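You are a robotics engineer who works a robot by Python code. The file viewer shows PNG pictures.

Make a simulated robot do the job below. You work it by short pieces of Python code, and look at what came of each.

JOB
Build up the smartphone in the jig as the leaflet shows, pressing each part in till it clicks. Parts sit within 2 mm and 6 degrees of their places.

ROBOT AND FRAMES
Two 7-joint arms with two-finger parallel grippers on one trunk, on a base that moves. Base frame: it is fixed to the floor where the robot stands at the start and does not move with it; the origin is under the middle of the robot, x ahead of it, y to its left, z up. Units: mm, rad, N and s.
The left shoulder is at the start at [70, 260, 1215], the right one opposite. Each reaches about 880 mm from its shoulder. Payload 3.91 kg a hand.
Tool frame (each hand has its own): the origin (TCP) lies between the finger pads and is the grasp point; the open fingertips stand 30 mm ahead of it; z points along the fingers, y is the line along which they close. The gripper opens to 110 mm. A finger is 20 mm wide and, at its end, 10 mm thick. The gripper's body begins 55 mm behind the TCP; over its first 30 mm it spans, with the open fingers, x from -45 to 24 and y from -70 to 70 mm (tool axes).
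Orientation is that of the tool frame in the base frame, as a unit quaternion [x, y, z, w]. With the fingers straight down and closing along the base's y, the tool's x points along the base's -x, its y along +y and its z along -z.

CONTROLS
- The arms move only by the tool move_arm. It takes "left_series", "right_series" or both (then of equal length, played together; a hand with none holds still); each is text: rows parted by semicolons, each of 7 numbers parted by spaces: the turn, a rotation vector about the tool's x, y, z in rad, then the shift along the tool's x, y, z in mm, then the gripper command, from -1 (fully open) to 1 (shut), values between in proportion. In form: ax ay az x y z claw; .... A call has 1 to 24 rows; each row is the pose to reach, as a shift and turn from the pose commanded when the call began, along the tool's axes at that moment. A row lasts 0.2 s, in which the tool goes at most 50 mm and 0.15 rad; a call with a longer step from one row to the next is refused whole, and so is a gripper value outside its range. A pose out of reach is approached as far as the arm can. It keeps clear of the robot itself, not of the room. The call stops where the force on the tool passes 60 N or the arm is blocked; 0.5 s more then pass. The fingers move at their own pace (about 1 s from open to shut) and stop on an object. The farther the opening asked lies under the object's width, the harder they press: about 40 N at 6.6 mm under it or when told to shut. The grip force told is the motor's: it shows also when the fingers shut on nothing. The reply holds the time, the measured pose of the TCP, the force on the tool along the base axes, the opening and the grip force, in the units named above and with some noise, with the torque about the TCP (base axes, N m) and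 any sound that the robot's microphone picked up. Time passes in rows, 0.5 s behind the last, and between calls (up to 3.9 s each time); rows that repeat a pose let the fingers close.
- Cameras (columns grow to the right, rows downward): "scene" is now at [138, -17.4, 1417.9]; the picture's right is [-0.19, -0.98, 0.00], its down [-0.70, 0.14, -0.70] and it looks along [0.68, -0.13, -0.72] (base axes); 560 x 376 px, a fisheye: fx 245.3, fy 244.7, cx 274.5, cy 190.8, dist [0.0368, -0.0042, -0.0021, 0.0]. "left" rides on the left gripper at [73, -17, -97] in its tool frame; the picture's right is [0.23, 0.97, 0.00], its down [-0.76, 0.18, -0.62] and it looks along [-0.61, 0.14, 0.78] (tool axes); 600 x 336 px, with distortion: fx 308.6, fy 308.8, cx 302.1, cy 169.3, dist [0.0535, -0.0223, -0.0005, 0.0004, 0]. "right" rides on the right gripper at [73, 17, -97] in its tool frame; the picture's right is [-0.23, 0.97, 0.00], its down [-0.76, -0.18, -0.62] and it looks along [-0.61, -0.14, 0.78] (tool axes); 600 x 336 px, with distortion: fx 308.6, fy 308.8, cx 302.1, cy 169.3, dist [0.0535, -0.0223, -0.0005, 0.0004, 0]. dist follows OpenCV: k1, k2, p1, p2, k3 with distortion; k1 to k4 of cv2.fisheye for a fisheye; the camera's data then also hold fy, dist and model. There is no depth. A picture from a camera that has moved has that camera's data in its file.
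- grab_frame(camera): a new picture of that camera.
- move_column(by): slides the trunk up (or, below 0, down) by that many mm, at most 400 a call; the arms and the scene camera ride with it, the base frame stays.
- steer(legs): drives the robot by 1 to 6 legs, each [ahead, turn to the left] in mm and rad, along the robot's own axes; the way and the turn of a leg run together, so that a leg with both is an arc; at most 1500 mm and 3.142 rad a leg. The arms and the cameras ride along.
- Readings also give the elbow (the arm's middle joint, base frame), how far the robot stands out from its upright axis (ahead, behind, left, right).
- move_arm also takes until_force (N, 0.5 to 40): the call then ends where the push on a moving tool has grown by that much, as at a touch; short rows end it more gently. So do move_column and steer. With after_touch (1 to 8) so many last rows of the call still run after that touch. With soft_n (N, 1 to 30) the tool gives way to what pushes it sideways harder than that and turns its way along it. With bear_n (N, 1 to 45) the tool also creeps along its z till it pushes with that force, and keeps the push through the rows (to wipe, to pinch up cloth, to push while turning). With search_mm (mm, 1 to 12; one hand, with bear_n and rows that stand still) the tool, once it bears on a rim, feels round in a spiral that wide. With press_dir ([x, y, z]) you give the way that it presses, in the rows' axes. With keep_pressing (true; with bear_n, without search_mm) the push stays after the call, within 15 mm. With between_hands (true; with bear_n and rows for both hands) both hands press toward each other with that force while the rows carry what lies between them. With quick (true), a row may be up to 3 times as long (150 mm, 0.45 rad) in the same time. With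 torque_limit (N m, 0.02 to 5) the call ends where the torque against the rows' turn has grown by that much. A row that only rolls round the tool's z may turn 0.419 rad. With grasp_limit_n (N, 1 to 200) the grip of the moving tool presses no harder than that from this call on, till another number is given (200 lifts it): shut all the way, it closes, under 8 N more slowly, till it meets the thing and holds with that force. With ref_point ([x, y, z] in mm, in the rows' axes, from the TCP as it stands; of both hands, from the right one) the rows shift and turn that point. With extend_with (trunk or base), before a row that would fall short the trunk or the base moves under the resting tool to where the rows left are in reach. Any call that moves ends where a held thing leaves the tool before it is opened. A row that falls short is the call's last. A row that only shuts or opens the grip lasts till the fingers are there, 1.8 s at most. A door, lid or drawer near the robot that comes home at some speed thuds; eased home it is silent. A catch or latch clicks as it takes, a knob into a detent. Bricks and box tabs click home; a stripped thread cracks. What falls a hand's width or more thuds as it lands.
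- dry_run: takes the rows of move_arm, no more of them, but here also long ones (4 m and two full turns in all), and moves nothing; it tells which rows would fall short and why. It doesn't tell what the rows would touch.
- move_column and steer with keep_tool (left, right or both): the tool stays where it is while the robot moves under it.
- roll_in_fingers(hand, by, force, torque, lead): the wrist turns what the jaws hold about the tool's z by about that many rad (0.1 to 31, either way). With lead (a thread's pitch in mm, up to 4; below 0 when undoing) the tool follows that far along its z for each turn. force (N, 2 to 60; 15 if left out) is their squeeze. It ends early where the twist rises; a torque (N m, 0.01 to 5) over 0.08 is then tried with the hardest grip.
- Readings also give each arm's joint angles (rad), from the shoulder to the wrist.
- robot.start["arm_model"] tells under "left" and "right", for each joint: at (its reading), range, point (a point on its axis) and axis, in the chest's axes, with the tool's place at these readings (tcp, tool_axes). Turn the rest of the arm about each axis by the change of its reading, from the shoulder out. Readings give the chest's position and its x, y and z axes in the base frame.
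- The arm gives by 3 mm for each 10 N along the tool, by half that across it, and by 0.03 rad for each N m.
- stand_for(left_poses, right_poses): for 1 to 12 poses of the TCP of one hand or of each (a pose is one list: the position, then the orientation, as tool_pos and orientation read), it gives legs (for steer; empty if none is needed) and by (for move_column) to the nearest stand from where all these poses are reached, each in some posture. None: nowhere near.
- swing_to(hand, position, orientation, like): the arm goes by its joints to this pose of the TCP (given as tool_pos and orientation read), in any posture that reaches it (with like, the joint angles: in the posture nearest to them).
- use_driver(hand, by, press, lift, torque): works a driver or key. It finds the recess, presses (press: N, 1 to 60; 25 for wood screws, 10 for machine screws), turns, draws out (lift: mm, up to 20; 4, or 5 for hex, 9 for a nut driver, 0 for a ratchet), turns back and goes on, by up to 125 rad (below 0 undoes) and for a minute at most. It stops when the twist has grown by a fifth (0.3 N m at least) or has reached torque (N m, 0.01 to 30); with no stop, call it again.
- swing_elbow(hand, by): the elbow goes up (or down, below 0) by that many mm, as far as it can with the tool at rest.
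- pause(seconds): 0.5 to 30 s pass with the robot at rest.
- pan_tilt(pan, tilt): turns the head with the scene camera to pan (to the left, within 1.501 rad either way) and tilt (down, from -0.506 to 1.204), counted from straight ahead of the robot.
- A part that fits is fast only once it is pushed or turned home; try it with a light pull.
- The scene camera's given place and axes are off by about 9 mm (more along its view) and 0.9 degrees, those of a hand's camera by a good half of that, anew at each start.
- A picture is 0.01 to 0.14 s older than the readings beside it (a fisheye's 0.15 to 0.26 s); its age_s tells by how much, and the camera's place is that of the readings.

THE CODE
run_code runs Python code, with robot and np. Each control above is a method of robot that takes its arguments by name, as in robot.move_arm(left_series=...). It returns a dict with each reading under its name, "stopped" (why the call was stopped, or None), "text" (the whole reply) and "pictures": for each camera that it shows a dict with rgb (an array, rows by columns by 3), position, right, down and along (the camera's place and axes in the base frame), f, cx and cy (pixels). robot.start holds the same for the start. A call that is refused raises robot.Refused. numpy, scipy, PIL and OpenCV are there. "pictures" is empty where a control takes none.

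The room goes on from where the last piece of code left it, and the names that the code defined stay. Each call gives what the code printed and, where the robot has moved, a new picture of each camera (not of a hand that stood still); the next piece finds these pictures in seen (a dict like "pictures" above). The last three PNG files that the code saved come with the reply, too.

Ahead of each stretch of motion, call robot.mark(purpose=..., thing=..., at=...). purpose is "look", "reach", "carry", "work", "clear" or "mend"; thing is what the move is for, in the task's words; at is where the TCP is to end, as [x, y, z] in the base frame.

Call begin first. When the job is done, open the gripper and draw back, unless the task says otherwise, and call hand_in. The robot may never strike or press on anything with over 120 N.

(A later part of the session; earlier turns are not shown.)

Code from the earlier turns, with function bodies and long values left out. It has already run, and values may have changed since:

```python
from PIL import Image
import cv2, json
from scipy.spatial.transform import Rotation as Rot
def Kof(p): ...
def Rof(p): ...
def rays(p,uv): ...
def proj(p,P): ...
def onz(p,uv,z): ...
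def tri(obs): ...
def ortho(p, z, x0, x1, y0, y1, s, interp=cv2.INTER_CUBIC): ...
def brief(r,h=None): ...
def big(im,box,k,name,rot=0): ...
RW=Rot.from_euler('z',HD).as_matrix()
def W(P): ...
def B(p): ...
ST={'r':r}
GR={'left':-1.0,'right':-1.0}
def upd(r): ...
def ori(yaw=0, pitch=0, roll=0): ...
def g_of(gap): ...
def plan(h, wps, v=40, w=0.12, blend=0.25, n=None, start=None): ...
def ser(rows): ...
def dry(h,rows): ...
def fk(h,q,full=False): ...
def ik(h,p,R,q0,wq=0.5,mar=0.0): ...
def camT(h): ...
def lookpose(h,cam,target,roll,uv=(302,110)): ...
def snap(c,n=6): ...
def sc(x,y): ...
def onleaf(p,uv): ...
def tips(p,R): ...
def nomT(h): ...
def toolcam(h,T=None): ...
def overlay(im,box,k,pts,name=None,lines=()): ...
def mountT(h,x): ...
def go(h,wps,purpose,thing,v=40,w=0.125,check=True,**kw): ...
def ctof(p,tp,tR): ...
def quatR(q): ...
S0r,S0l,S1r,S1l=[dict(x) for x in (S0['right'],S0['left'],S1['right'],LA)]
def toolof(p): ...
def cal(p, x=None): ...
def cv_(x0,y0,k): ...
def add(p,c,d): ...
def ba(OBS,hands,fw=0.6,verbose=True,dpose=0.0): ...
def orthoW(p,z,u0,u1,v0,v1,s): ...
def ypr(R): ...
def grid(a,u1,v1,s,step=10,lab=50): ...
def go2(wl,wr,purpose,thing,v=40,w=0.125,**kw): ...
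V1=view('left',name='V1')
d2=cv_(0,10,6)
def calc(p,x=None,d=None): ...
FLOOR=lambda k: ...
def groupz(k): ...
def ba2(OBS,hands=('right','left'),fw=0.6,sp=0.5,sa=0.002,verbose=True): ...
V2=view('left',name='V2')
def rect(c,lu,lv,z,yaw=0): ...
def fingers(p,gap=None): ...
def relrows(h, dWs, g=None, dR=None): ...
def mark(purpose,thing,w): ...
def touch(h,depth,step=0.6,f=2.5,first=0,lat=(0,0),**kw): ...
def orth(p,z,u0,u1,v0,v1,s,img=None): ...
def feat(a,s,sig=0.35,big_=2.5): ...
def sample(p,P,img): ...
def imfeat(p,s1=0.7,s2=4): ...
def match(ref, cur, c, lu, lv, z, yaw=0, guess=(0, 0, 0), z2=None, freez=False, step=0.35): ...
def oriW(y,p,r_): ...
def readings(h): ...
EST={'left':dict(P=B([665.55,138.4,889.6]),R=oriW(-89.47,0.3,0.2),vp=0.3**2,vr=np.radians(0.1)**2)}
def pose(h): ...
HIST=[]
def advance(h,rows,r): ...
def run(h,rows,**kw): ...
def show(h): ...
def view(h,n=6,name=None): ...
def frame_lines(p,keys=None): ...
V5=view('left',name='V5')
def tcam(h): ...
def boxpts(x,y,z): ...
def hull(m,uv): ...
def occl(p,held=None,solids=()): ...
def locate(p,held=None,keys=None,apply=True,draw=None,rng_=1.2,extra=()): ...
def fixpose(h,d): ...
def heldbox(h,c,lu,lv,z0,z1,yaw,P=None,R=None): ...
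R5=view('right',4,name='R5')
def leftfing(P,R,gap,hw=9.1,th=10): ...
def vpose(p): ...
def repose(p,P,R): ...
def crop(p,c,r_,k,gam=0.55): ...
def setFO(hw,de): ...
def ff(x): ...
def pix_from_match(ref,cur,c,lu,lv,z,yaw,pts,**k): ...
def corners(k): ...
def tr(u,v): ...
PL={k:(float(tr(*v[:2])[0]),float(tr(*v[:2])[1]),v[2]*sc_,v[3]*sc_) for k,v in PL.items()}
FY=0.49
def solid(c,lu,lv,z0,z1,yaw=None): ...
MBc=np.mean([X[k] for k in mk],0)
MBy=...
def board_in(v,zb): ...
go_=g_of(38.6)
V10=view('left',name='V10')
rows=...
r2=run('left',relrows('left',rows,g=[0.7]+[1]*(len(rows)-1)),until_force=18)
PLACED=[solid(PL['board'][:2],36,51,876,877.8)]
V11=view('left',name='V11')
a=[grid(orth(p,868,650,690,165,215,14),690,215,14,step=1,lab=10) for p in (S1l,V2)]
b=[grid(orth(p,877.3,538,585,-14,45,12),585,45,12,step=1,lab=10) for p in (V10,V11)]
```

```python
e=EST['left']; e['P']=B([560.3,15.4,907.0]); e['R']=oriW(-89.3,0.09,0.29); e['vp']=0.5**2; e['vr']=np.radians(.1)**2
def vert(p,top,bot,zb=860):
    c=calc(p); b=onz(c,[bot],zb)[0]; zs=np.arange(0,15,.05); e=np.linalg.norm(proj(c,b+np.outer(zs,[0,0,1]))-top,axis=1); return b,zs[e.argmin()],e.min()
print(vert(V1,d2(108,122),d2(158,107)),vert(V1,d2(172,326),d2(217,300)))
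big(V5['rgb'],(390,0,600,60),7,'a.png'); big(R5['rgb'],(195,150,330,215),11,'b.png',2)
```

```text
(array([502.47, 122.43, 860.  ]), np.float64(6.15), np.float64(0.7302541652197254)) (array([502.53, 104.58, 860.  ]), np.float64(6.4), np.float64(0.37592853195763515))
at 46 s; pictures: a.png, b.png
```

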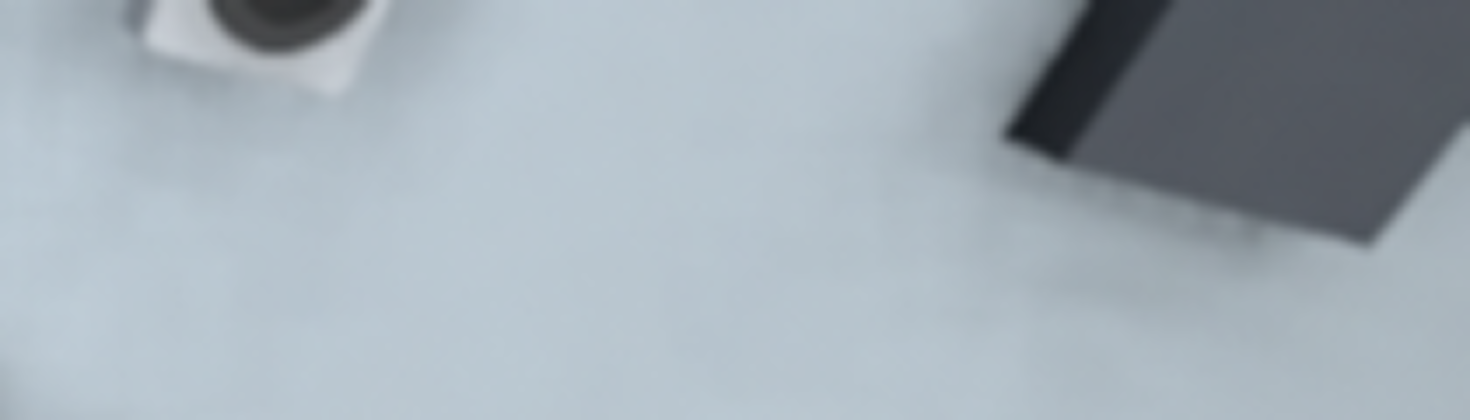

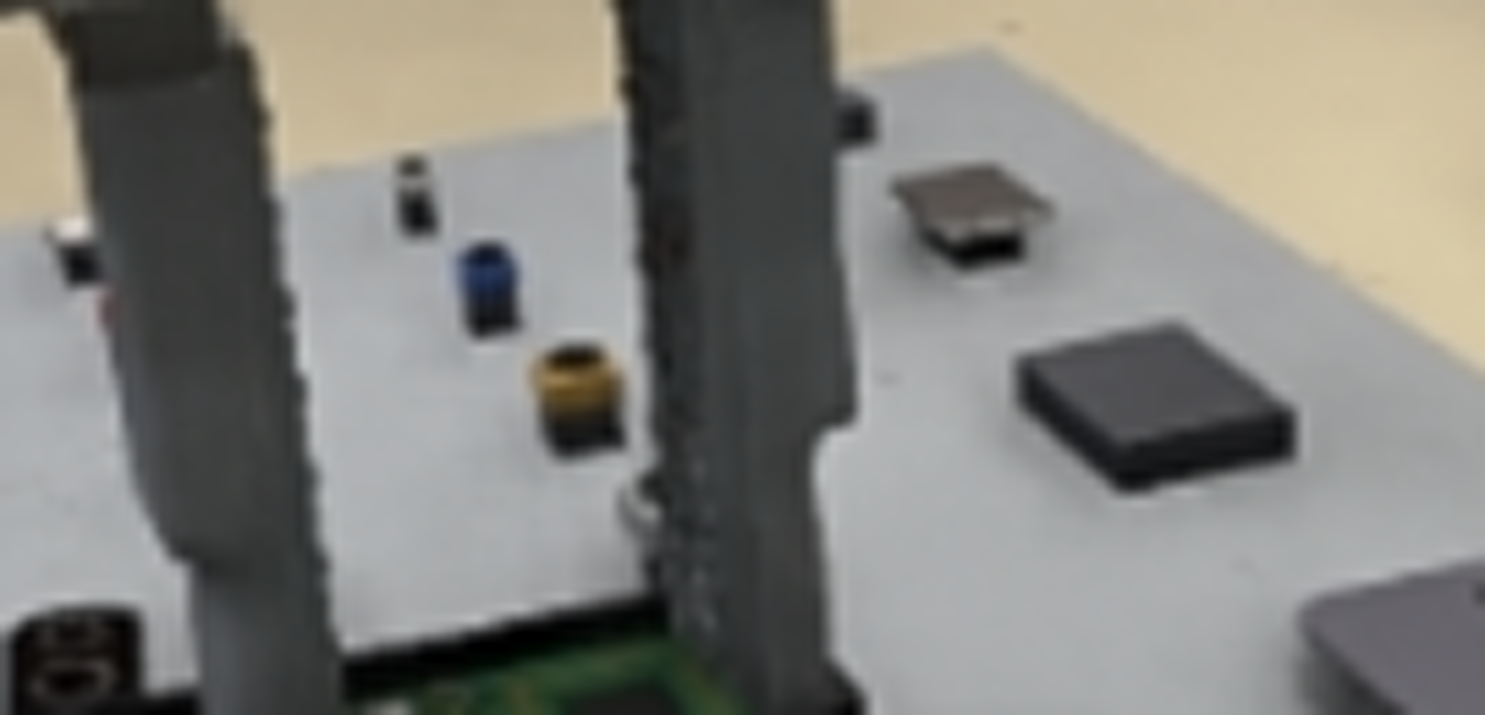

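```python
go('left',[(B([561,17,926]),None,None),(B([660,190,928]),ori(-89.6),g_of(26)),(B([667.8,200.8,904]),None,None)],'reach','large shield',v=35)
V12=view('left',name='V12')
print(match(V2,V12,(667.8,187),19,21,867.4,freez=True),match(V2,V12,(667.8,187),19,21,867.4))
overlay(V12['rgb'],(220,60,380,190),8,[],'a.png',lines=[proj(calc(V12),rect((667.8,190.0),16.2,24.4,867.4,0.4))])
Image.fromarray(grid(orth(V12,867.4,650,690,165,215,16),690,215,16,step=1,lab=5)).save('b.png')
```

```text
left W [667.25 200.69 904.44] ypr [-89.65  -0.11  -0.1 ] inn [-1.02 -0.2   0.81] F [-0.5, 0.8, 0.9] gap 26.7 gf 0.0 t 48.2 
(array([-0.15, -0.93,  0.02, -1.36]), np.float64(0.9175018646524771)) (array([-0.31,  0.01,  0.09]), np.float64(0.9133488960757703))
at 48 s; pictures: scene, left, a.png, b.png
```

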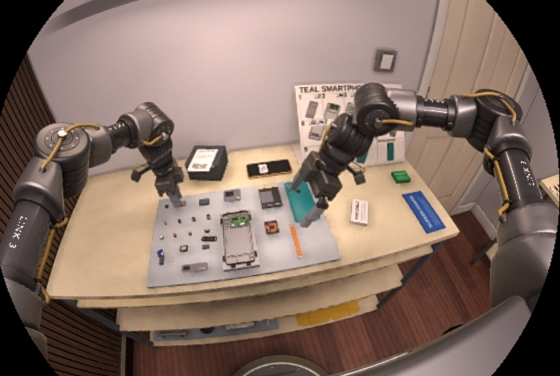

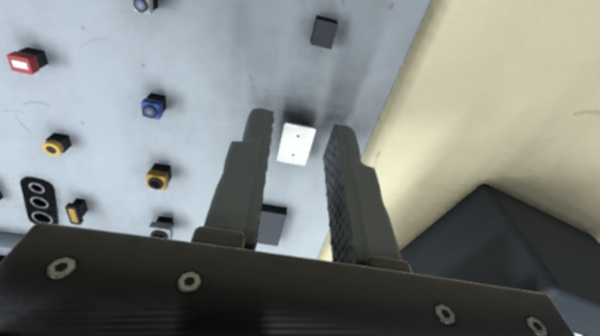

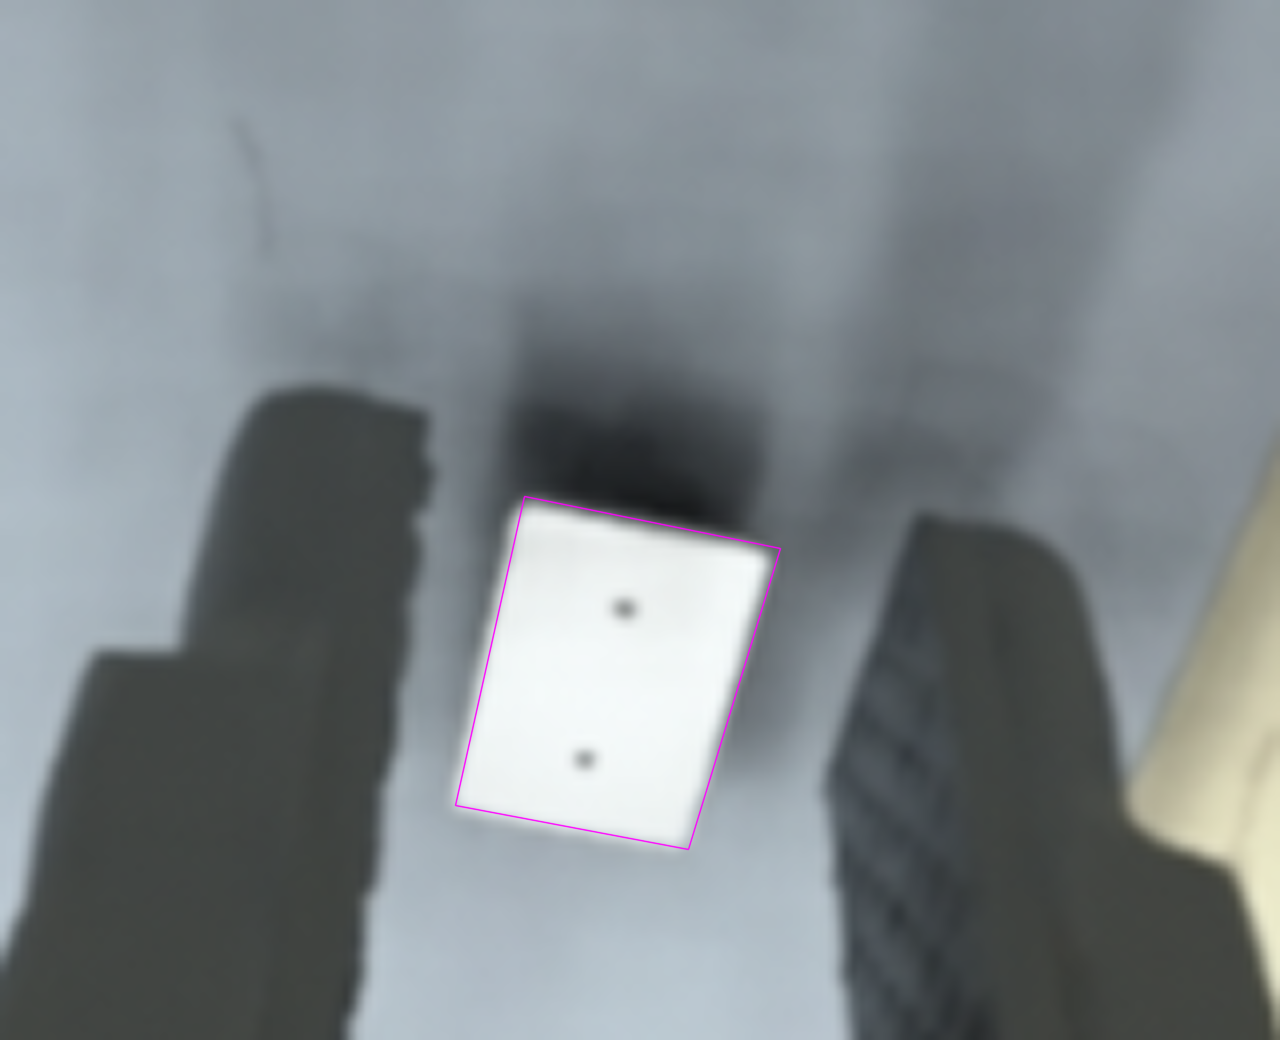

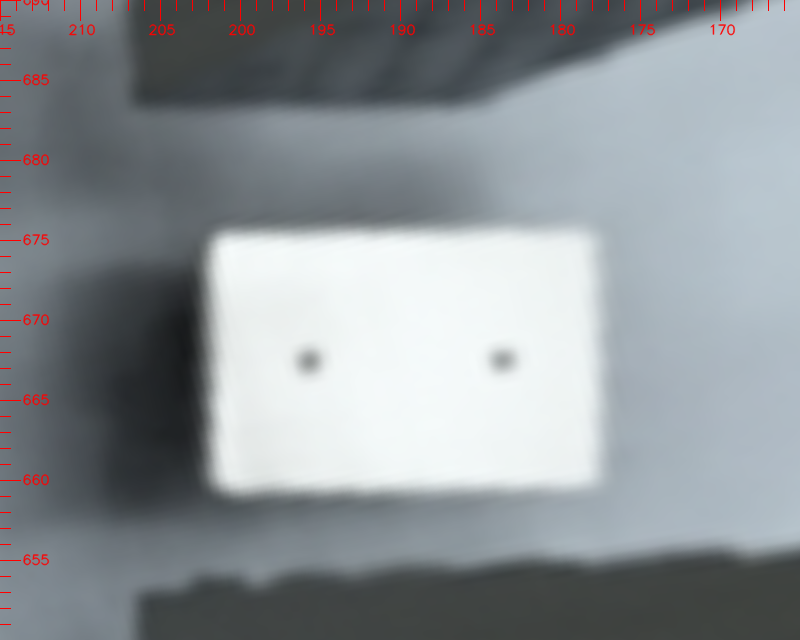

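```python
def grasp(thing,tgt,yaw=None,f=10,h='left',mid=True):
    P,R=pose(h); d=np.array(tgt,float)-W(P); g0=GR[h]
    rv=np.zeros(3) if yaw is None else RW.T@Rot.from_matrix(oriW(yaw,0,0)@R.T).as_rotvec()
    k=[np.r_[d[:2],d[2]*0.5],np.r_[d[:2],d[2]*0.88],d,d,d]
    mark('reach',thing,tgt)
    r=run(h,relrows(h,k,g=[g0]*4+[1.0],dR=[rv]*5),grasp_limit_n=f); show(h); return r
grasp('large shield',[667.5,200.5,895.1],yaw=-89.6)
V13=view('left',name='V13')
Image.fromarray(grid(orth(V13,867.4,650,690,165,215,16),690,215,16,step=1,lab=5)).save('b.png')
big(V13['rgb'],(240,80,360,180),9,'a.png')
```

```text
left W [668.09 200.47 895.11] ypr [-89.64  -0.04  -0.06] inn [ 1.65 -0.07  0.02] F [0.7, -0.6, 0.6] gap 15.4 gf 10.5 t 50.4
at 50 s; pictures: scene, left, b.png, a.png
```

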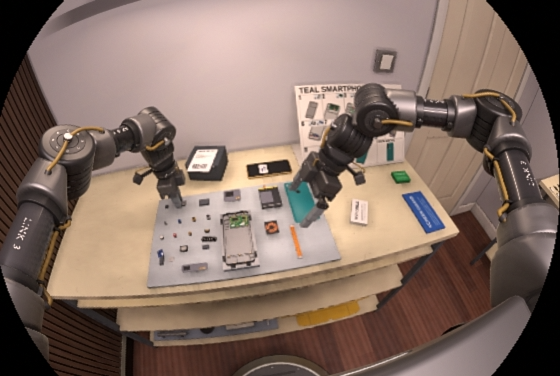

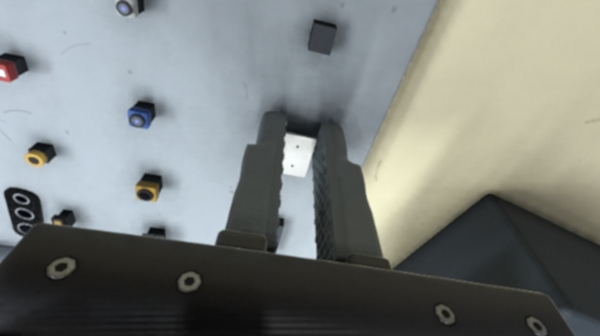

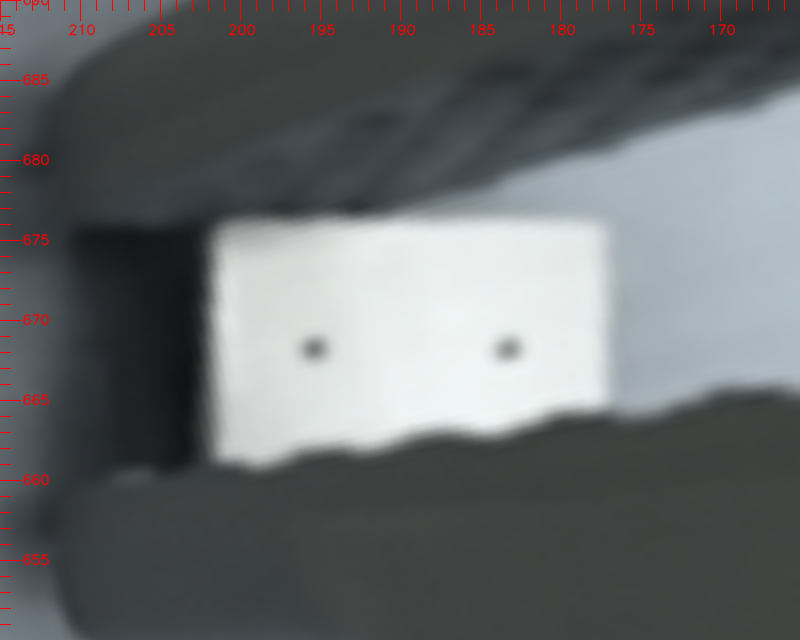

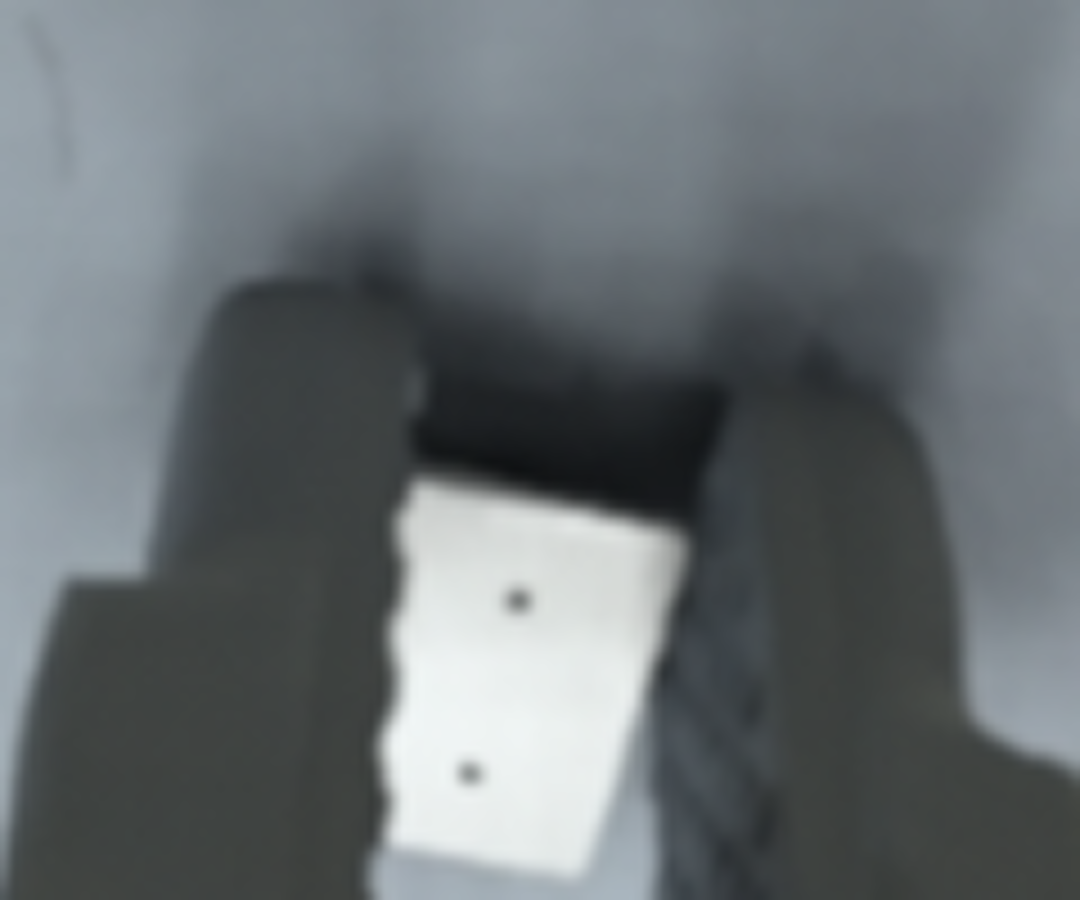

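```python
HOLD={}
def sethold(v,c,z,lu,lv,th,yaw,h='left'):
    P,R=vpose(v); HOLD[h]=dict(c=R.T@(B([c[0],c[1],z])-P),yaw=yaw-ypr(R)[0],box=heldbox(h,c,lu+1,lv+1,z-th,z,yaw,P,R),lu=lu,lv=lv,th=th)
    print('in hand',HOLD[h]['c'],'rel yaw %.2f'%HOLD[h]['yaw'])
def heldpos(h='left'):
    P,R=pose(h); return W(P+R@HOLD[h]['c']),(ypr(R)[0]+HOLD[h]['yaw']+180)%360-180
def tcpfor(tgt,tyaw,h='left'):
    y=tyaw-HOLD[h]['yaw']; R=oriW(y,0,0); o=(R@HOLD[h]['c'])@RW; return np.array(tgt[:2])-o[:2],y
def carry(thing,tgt,tyaw,zh,h='left',zc=926,v=35,via=None):
    c,y=tcpfor(tgt,tyaw,h); p=W(pose(h)[0]); d=c-p[:2]; n=d/np.linalg.norm(d); zc=max(zc,zh+6)
    return go(h,[(B([p[0],p[1],zc-8]),None,None),(B([*(p[:2]+n*12),zc]),None,None),(B([*(c-n*12),zc]),oriW(y,0,0),None),(B([*c,zh]),None,None)],'carry',thing,v=v)
def check(tgt,h='left',n=6,box=(215,55,385,200),k=7.5,extra=(),held=True,rng_=1.2,lines=(),zt=None):
    v=view(h,n); locate(v,HOLD[h]['box'] if held else None,extra=extra,rng_=rng_); show(h); c=calc(v); L=frame_lines(v)+[proj(c,x) for x in lines]
    if held:
        hp,hy=heldpos(h); print('held',hp,'yaw %.2f'%hy,'err',hp[:2]-tgt[:2]); L.append(proj(c,rect(hp[:2],HOLD[h]['lu'],HOLD[h]['lv'],hp[2],hy)))
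    overlay(v['rgb'],box,k,[],'a.png',lines=L); return v
sethold(V13,(668.2,189.3),867.4,16.1,24.4,1.3,0.3)
T_sh1=np.array([568.72,25.53]); T_sh2=np.array([568.77,1.42])
carry('large shield',T_sh1,FY,915)
V14=check(T_sh1,lines=[rect(T_sh1,18,25.7,877.3,FY),rect(T_sh2,16,18.2,877.3,FY)])
```

```text
in hand [-11.16   0.07  27.71] rel yaw 89.94
left W [568.82  36.4  915.45] ypr [-89.59  -0.01  -0.08] inn [ 0.6  -0.62  0.98] F [-0.1, -0.4, -0.5] gap 15.3 gf 11.1 t 52.4 
locate n 96 (u 58 ) rms 0.08 d [-0.5  -0.65  1.29] [ 0.08 -0.02  0.04]
left W [568.32  35.75 916.74] ypr [-89.55   0.07  -0.06] inn [ 0.6  -0.62  0.98] F [-0.1, -0.4, -0.5] gap 15.3 gf 11.1 t 52.4 
held [568.45  24.63 889.01] yaw 0.39 err [-0.27 -0.9 ]
at 52 s; pictures: scene, left, a.png
```

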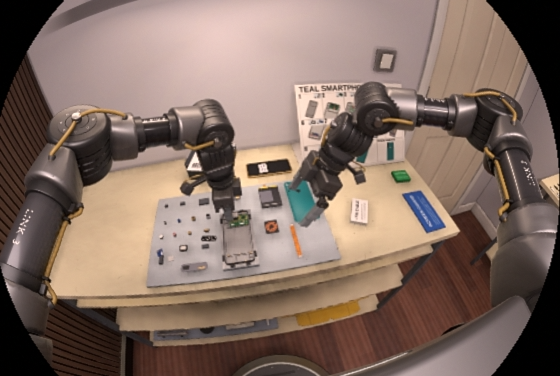

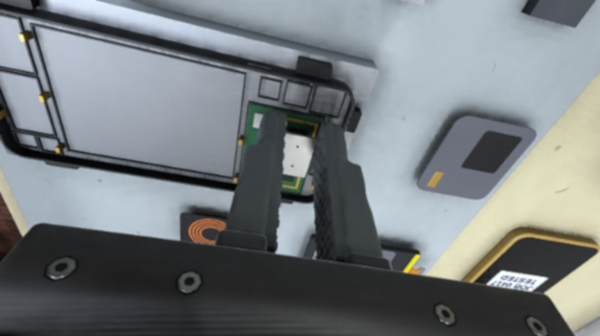

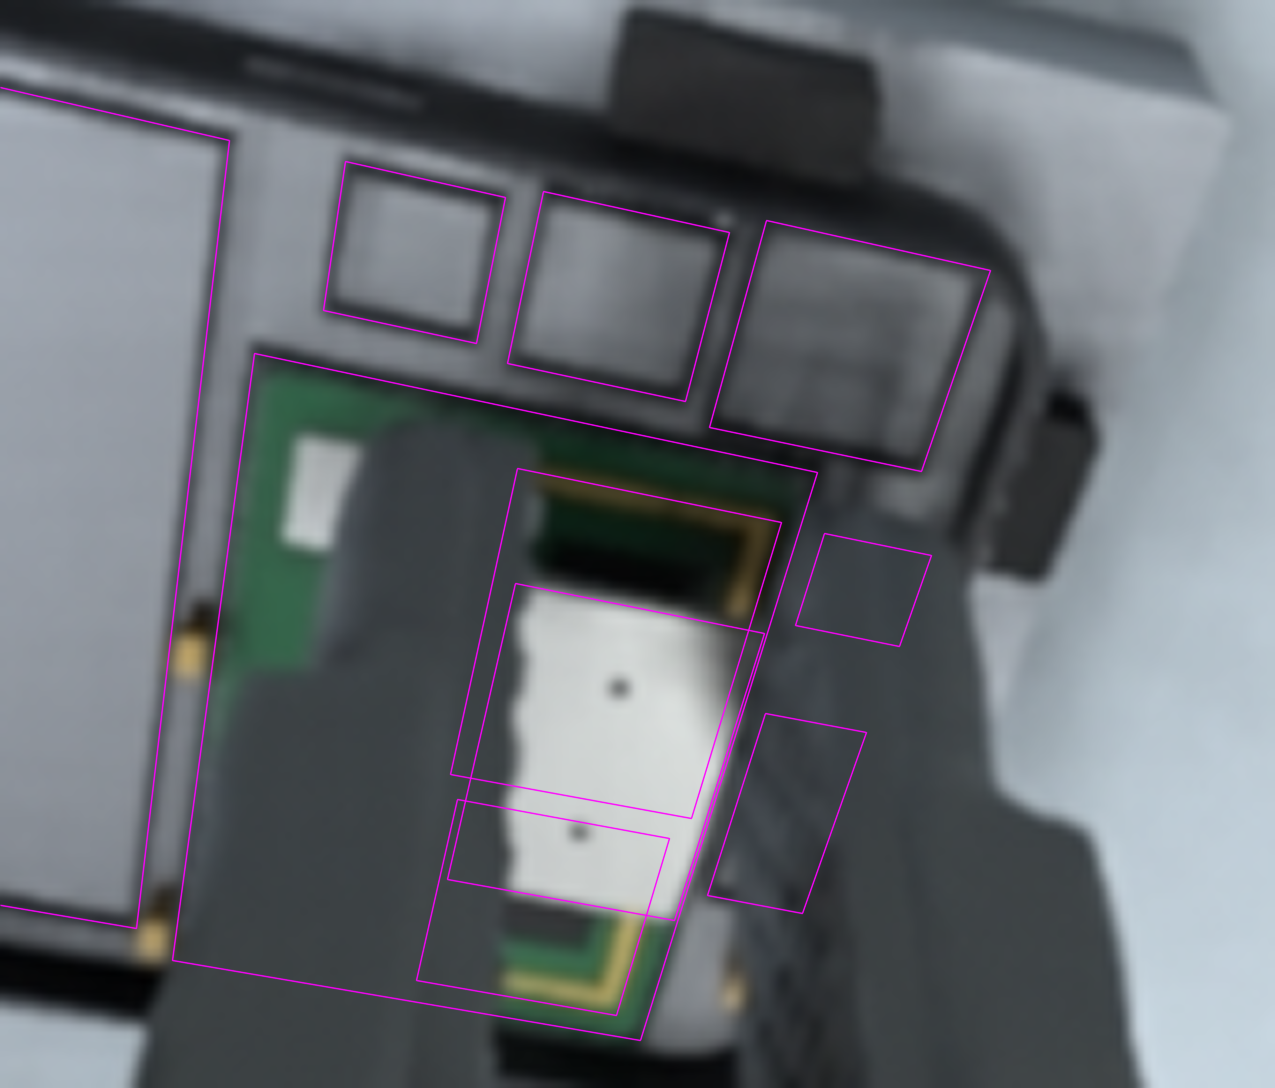

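```python
upd(robot.pause(seconds=0.5))
V15=check(T_sh1)
```

```text
locate n 133 (u 61 ) rms 0.08 d [0.   0.13 0.22] [ 0.04 -0.01  0.04]
left W [568.33  35.89 916.95] ypr [-89.51   0.11  -0.05] inn [ 0.6  -0.62  0.98] F [-0.5, 0.5, -0.1] gap 15.3 gf 10.2 t 52.9 
held [568.47  24.78 889.22] yaw 0.43 err [-0.25 -0.75]
at 53 s; pictures: scene, a.png
```

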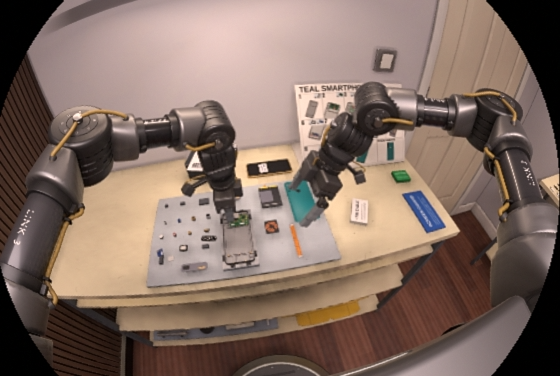

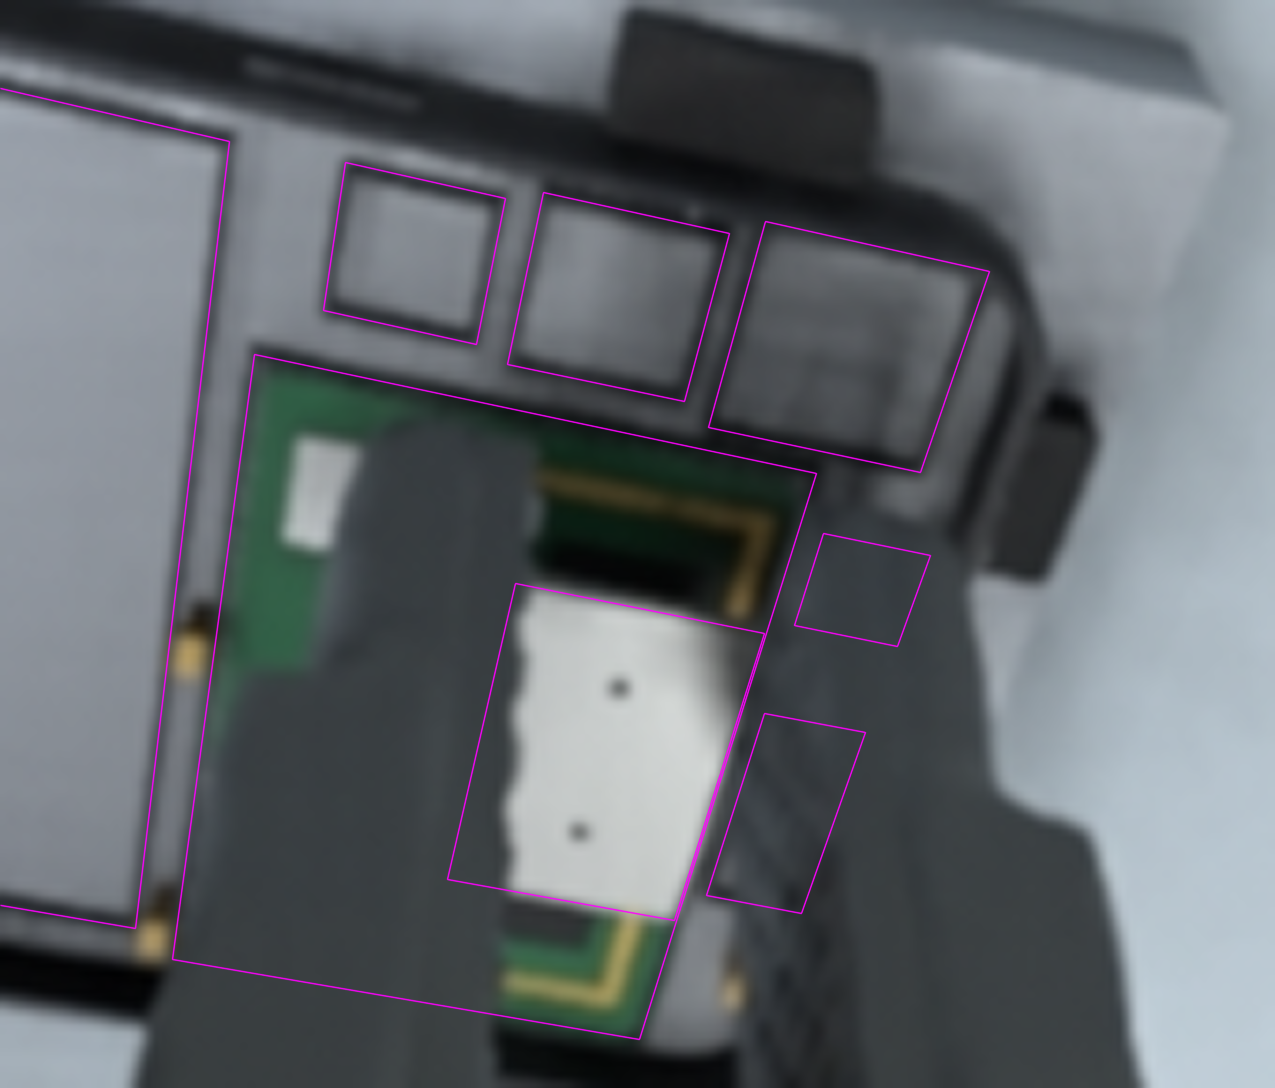

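```python
def advance(h,rows,r):
    import re
    e=EST[h]; row=rows[-1]; stopped=r['stopped']; along=None
    if stopped:
        m=re.search(r'row (\d+)',stopped); i=int(m.group(1))-1 if m else len(rows)-1
        a=rows[i-1] if i>0 else np.zeros(7); b=rows[i]; row=a+0*(b-a); along=e['R']@(b-a)[3:6]; GR[h]=float(rows[i][6])
    P=e['P']+e['R']@row[3:6]; R=e['R']@Rot.from_rotvec(row[:3]).as_matrix()
    L=np.linalg.norm(row[3:6]); A=np.linalg.norm(row[:3])
    vp=e['vp']+(0.25+0.004*min(L,150)+0.2*min(A,1.5))**2; vr=e['vr']+np.radians(0.02+0.0005*min(L,200)+0.06*min(A,1.5))**2
    rs=readings(h); Pm=np.mean([x[0] for x in rs],0); Rm=Rot.from_matrix([x[1] for x in rs]).mean().as_matrix()
    if along is not None and np.linalg.norm(along)>1e-6:
        n=along/np.linalg.norm(along); s=np.linalg.norm(along)
        P=P-n*min(s*1.7,3); P=P+n*((Pm-P)@n)*0.7
    inn=(Pm-P)@RW; ir=Rot.from_matrix(Rm@R.T).as_rotvec()
    k=vp/(vp+0.62**2); kr=vr/(vr+np.radians(0.11)**2)
    if np.linalg.norm(inn)>4: k=0.9; print('!! big innovation',inn)
    if np.linalg.norm(ir)>0.03: kr=0.9; print('!! big turn innovation',np.degrees(ir))
    e.update(P=P+k*(Pm-P),R=Rot.from_rotvec(kr*ir).as_matrix()@R,vp=vp*(1-k),vr=vr*(1-kr),inn=inn)
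    HIST.append((h,r['time_s'],W(P),inn,np.degrees(ir@RW)))
def lower(thing,tgt,tyaw,zfree,zend,f=3,h='left',step=0.5,**kw):
    # zfree,zend: fingertip heights
    hp,hy=heldpos(h); lat=np.array(tgt[:2])-hp[:2]; P,R=pose(h); z0=W(P)[2]-30
    Rt=oriW(tyaw-HOLD[h]['yaw'],0,0); rv=RW.T@Rot.from_matrix(Rt@R.T).as_rotvec()
    lat=tcpfor(tgt,tyaw,h)[0]-W(P)[:2]
    zs=list(np.linspace(z0,zfree,max(2,int(np.ceil((z0-zfree)/4))+1))[1:]); zs+=list(np.arange(zfree-step,zend-1e-6,-step)); zs=zs[:24]
    mark('carry',thing,[*(W(P)[:2]+lat),zend+31.5])
    r=run(h,relrows(h,[[lat[0],lat[1],z-z0] for z in zs],dR=[rv]*len(zs)),until_force=f,**kw); show(h); return r
lower('large shield',T_sh1,FY,880,873.5)
V16=check(T_sh1,lines=[rect(T_sh1,18,25.7,877.3,FY)])
```

```text
left W [568.66  36.57 907.06] ypr [-89.49  -0.02  -0.02] inn [ 0.59 -0.58 -0.31] F [0.2, 0.3, 1.1] gap 15.3 gf 10.6 t 55.2 STOP stopped in row 9 (left hand): the force on the tool changed 
locate n 122 (u 56 ) rms 0.06 d [-0.07 -0.09  0.23] [ 0.12  0.   -0.08]
left W [568.59  36.48 907.29] ypr [-89.57   0.1   -0.03] inn [ 0.59 -0.58 -0.31] F [0.2, 0.3, 1.1] gap 15.3 gf 10.6 t 55.2 STOP stopped in row 9 (left hand): the force on the tool changed 
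held [568.73  25.37 879.56] yaw 0.37 err [ 0.01 -0.16]
at 55 s; pictures: scene, left, a.png
```

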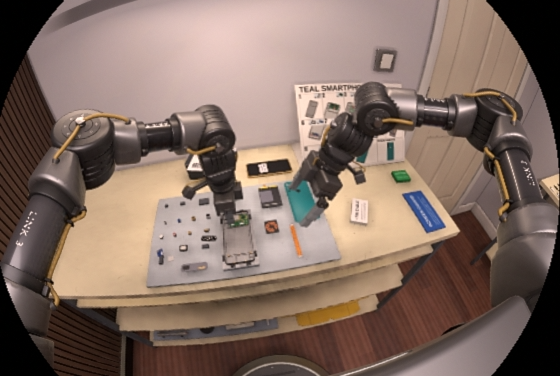

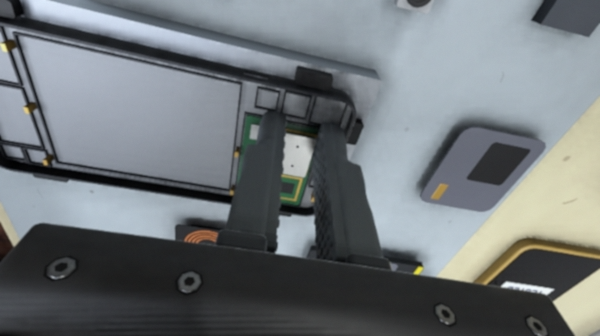

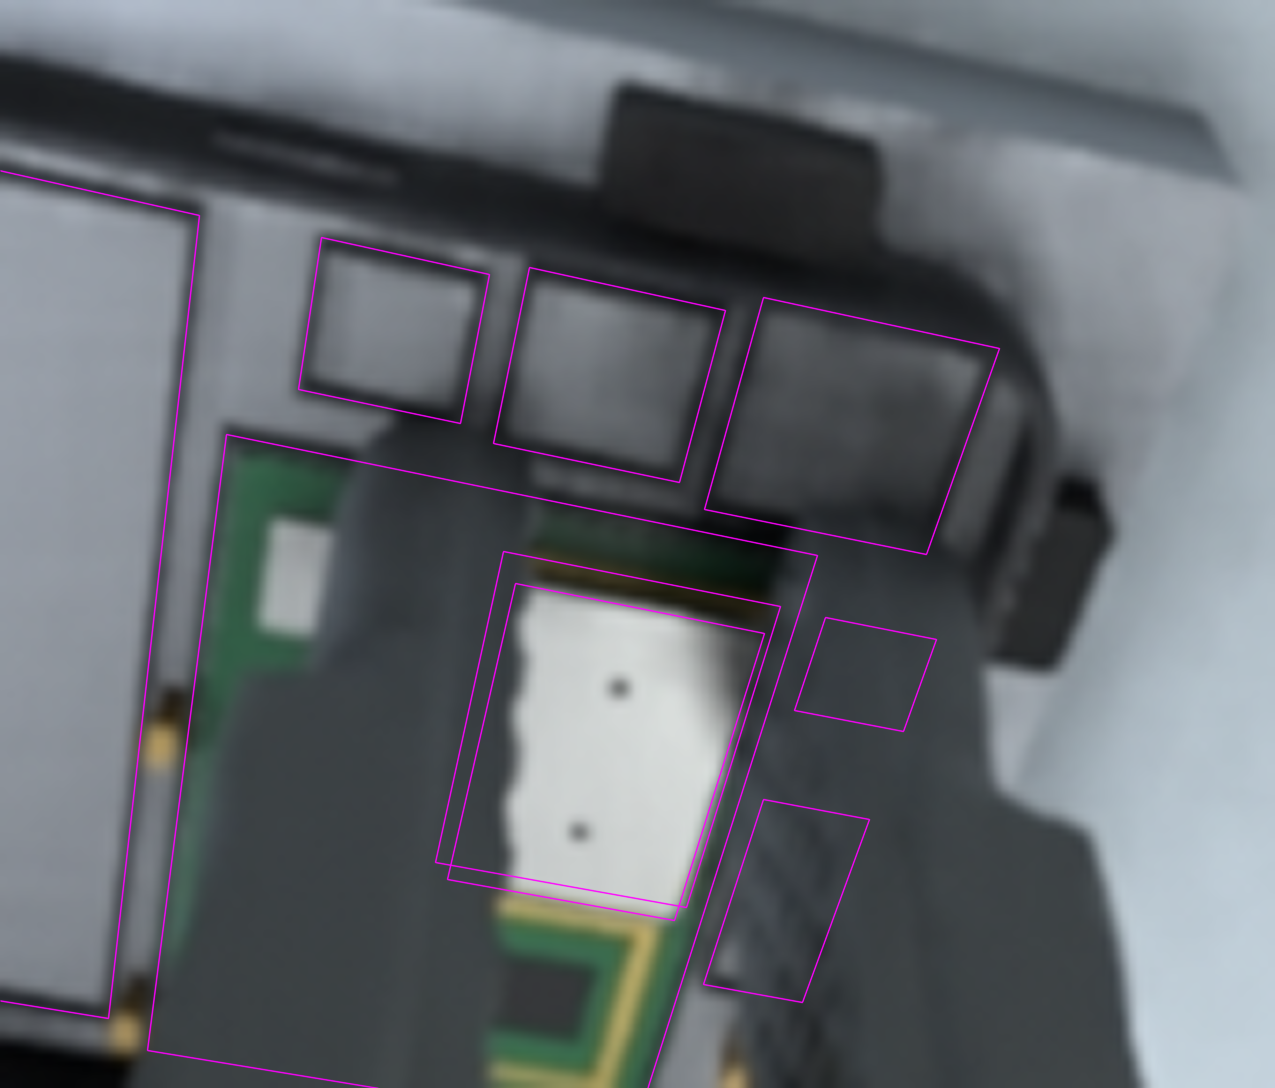

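```python
def release(thing,to,zup,open_=3.4,pre=(0,0),h='left',lat=(0,0),yaw=None):
    # to: where the TCP ends (u,v); zup: fingertip height there
    P,R=pose(h); p=W(P); g=g_of(ST[h+'_finger_gap']+open_); dz=zup+30-p[2]; d=np.array(to[:2])-p[:2]; a=np.array(pre,float); l=a+lat
    k=[];gs=[]
    if np.any(a): k+=[[*a,0.3],[*a,0.3]]; gs+=[1,1]
    z0=0.3 if np.any(a) else 0
    k+=[[*a,z0],[*l,min(2.5,dz*.3)],[*l,dz*.75],[*(l+(d-l)*.4),dz],[*(l+(d-l)*.85),dz],[*d,dz]]; gs+=[g]*6
    mark('carry',thing,[*to[:2],zup+30]); r=run(h,relrows(h,k,g=gs)); show(h); return r
def press(thing,at,ztop,f=18,h='left',g=1.0,depth=9,step=0.7,yaw=None):
    P,R=pose(h); p=W(P); d=np.array(at[:2])-p[:2]; z0=p[2]-30; k=[];gs=[]
    if abs(GR[h]-g)>1e-3: k+=[[*d,-0.3*(z0-ztop-2.5)],[*d,-0.3*(z0-ztop-2.5)]]; gs+=[(GR[h]+g)/2,g]
    n=max(1,int(np.ceil((z0-ztop-1.8)/4.5))); zs=list(np.linspace(z0-0.3*(z0-ztop-2.5) if k else z0,ztop+1.8,n+1)[1:])+list(np.arange(ztop+1.8-step,ztop-depth,-step))
    k+=[[*d,z-z0] for z in zs]; k=k[:24]; gs+=[g]*(len(k)-len(gs))
    Rkeep=R; mark('work',thing,[*at[:2],ztop+30]); r=run(h,relrows(h,k,g=gs),until_force=f)
    EST[h]['R']=Rkeep; EST[h]['vp']=max(EST[h]['vp'],.5**2); show(h); return r
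def topview(v,z,c,r_=16,s=22,name='b.png',lines=()):
    u1,v1=c[0]+r_,c[1]+r_*1.3; a=grid(orth(v,z,c[0]-r_,u1,c[1]-r_*1.3,v1,s),u1,v1,s,step=1,lab=5)
    for L in lines:
        q=np.c_[(v1-L[:,1])*s-.5,(u1-L[:,0])*s-.5]; cv2.polylines(a,[np.round(q*8).astype(np.int32)],False,(255,0,255),1,cv2.LINE_AA,3)
    if name: Image.fromarray(a).save(name)
    return a
release('large shield',T_sh1,886)
PLACED.append(solid(T_sh1,16.5,25,877,879))
V17=check(T_sh1,held=False,lines=[rect(T_sh1,16.1,24.4,878.6,FY)]); topview(V17,878.6,T_sh1,lines=[rect(T_sh1,16.1,24.4,878.6,FY)]);
```

```text
left W [568.77  25.73 915.77] ypr [-89.59   0.07  -0.04] inn [ 0.24  0.92 -1.07] F [1.5, 0.0, -0.3] gap 18.0 gf 0.2 t 56.9 
locate n 130 (u 61 ) rms 0.09 d [ 0.19 -0.49 -0.08] [0.03 0.   0.09]
left W [568.97  25.24 915.69] ypr [-89.51   0.11  -0.05] inn [ 0.24  0.92 -1.07] F [1.5, 0.0, -0.3] gap 18.0 gf 0.2 t 56.9
at 57 s; pictures: scene, left, a.png, b.png
```

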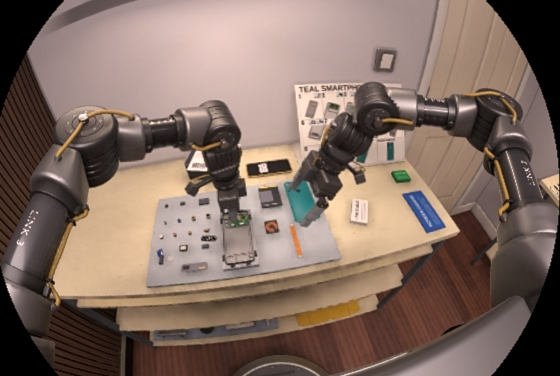

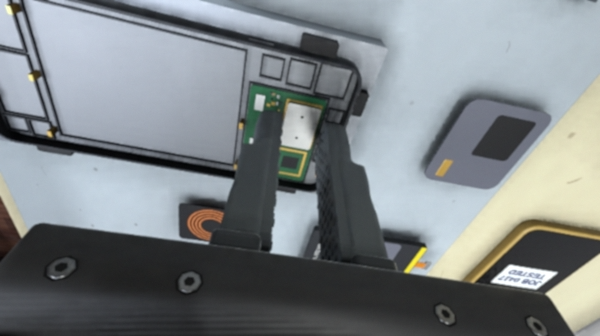

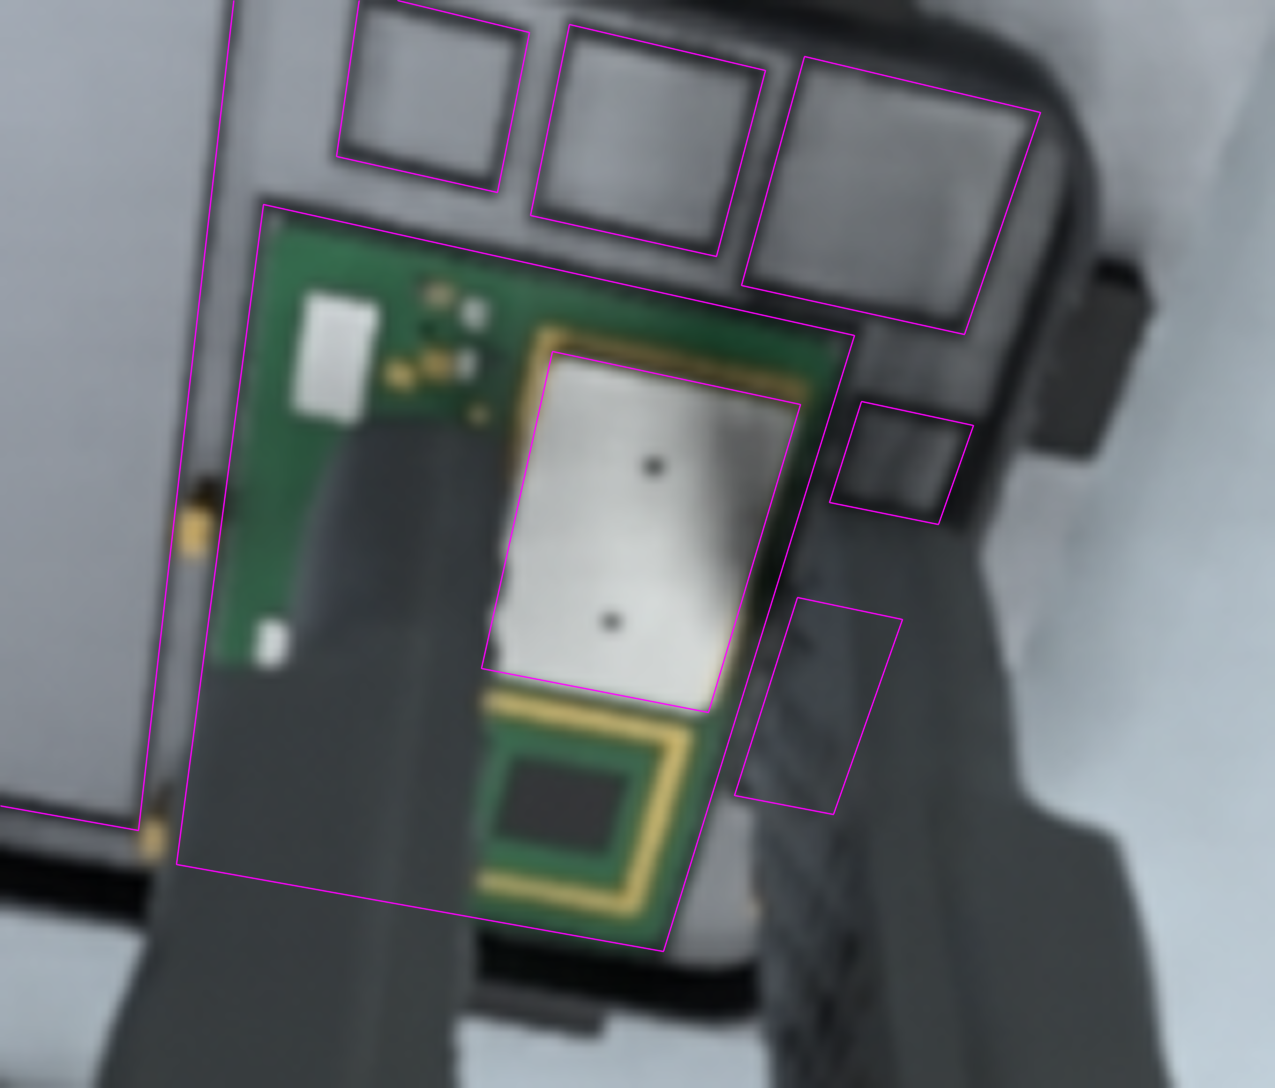

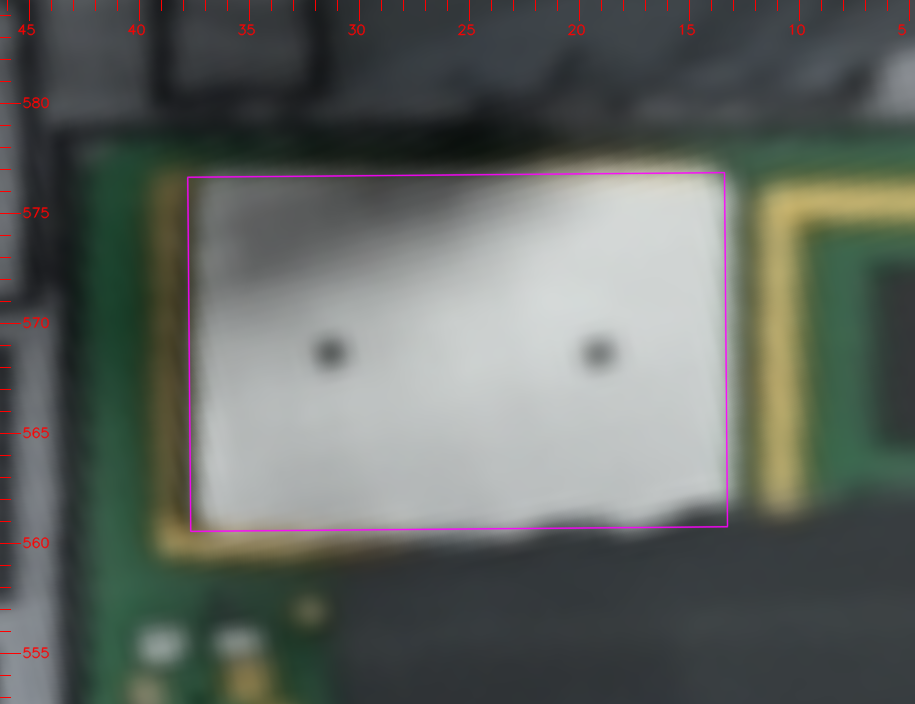

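```python
press('large shield',T_sh1,878.8,f=16)
a=[grid(orth(p,861.3,440,530,185,270,9),530,270,9,step=5,lab=10) for p in (S0l,)]
Image.fromarray(np.hstack(a)).save('b.png')
```

```text
!! big innovation [-0.3  -0.2   7.39]
>> heard: snap, pop
left W [568.45  25.35 906.75] ypr [-89.51   0.11  -0.05] inn [-0.3  -0.2   7.39] F [1.4, -0.1, 14.7] gap 0.0 gf 22.3 t 61.5
at 62 s; pictures: scene, left, b.png
```

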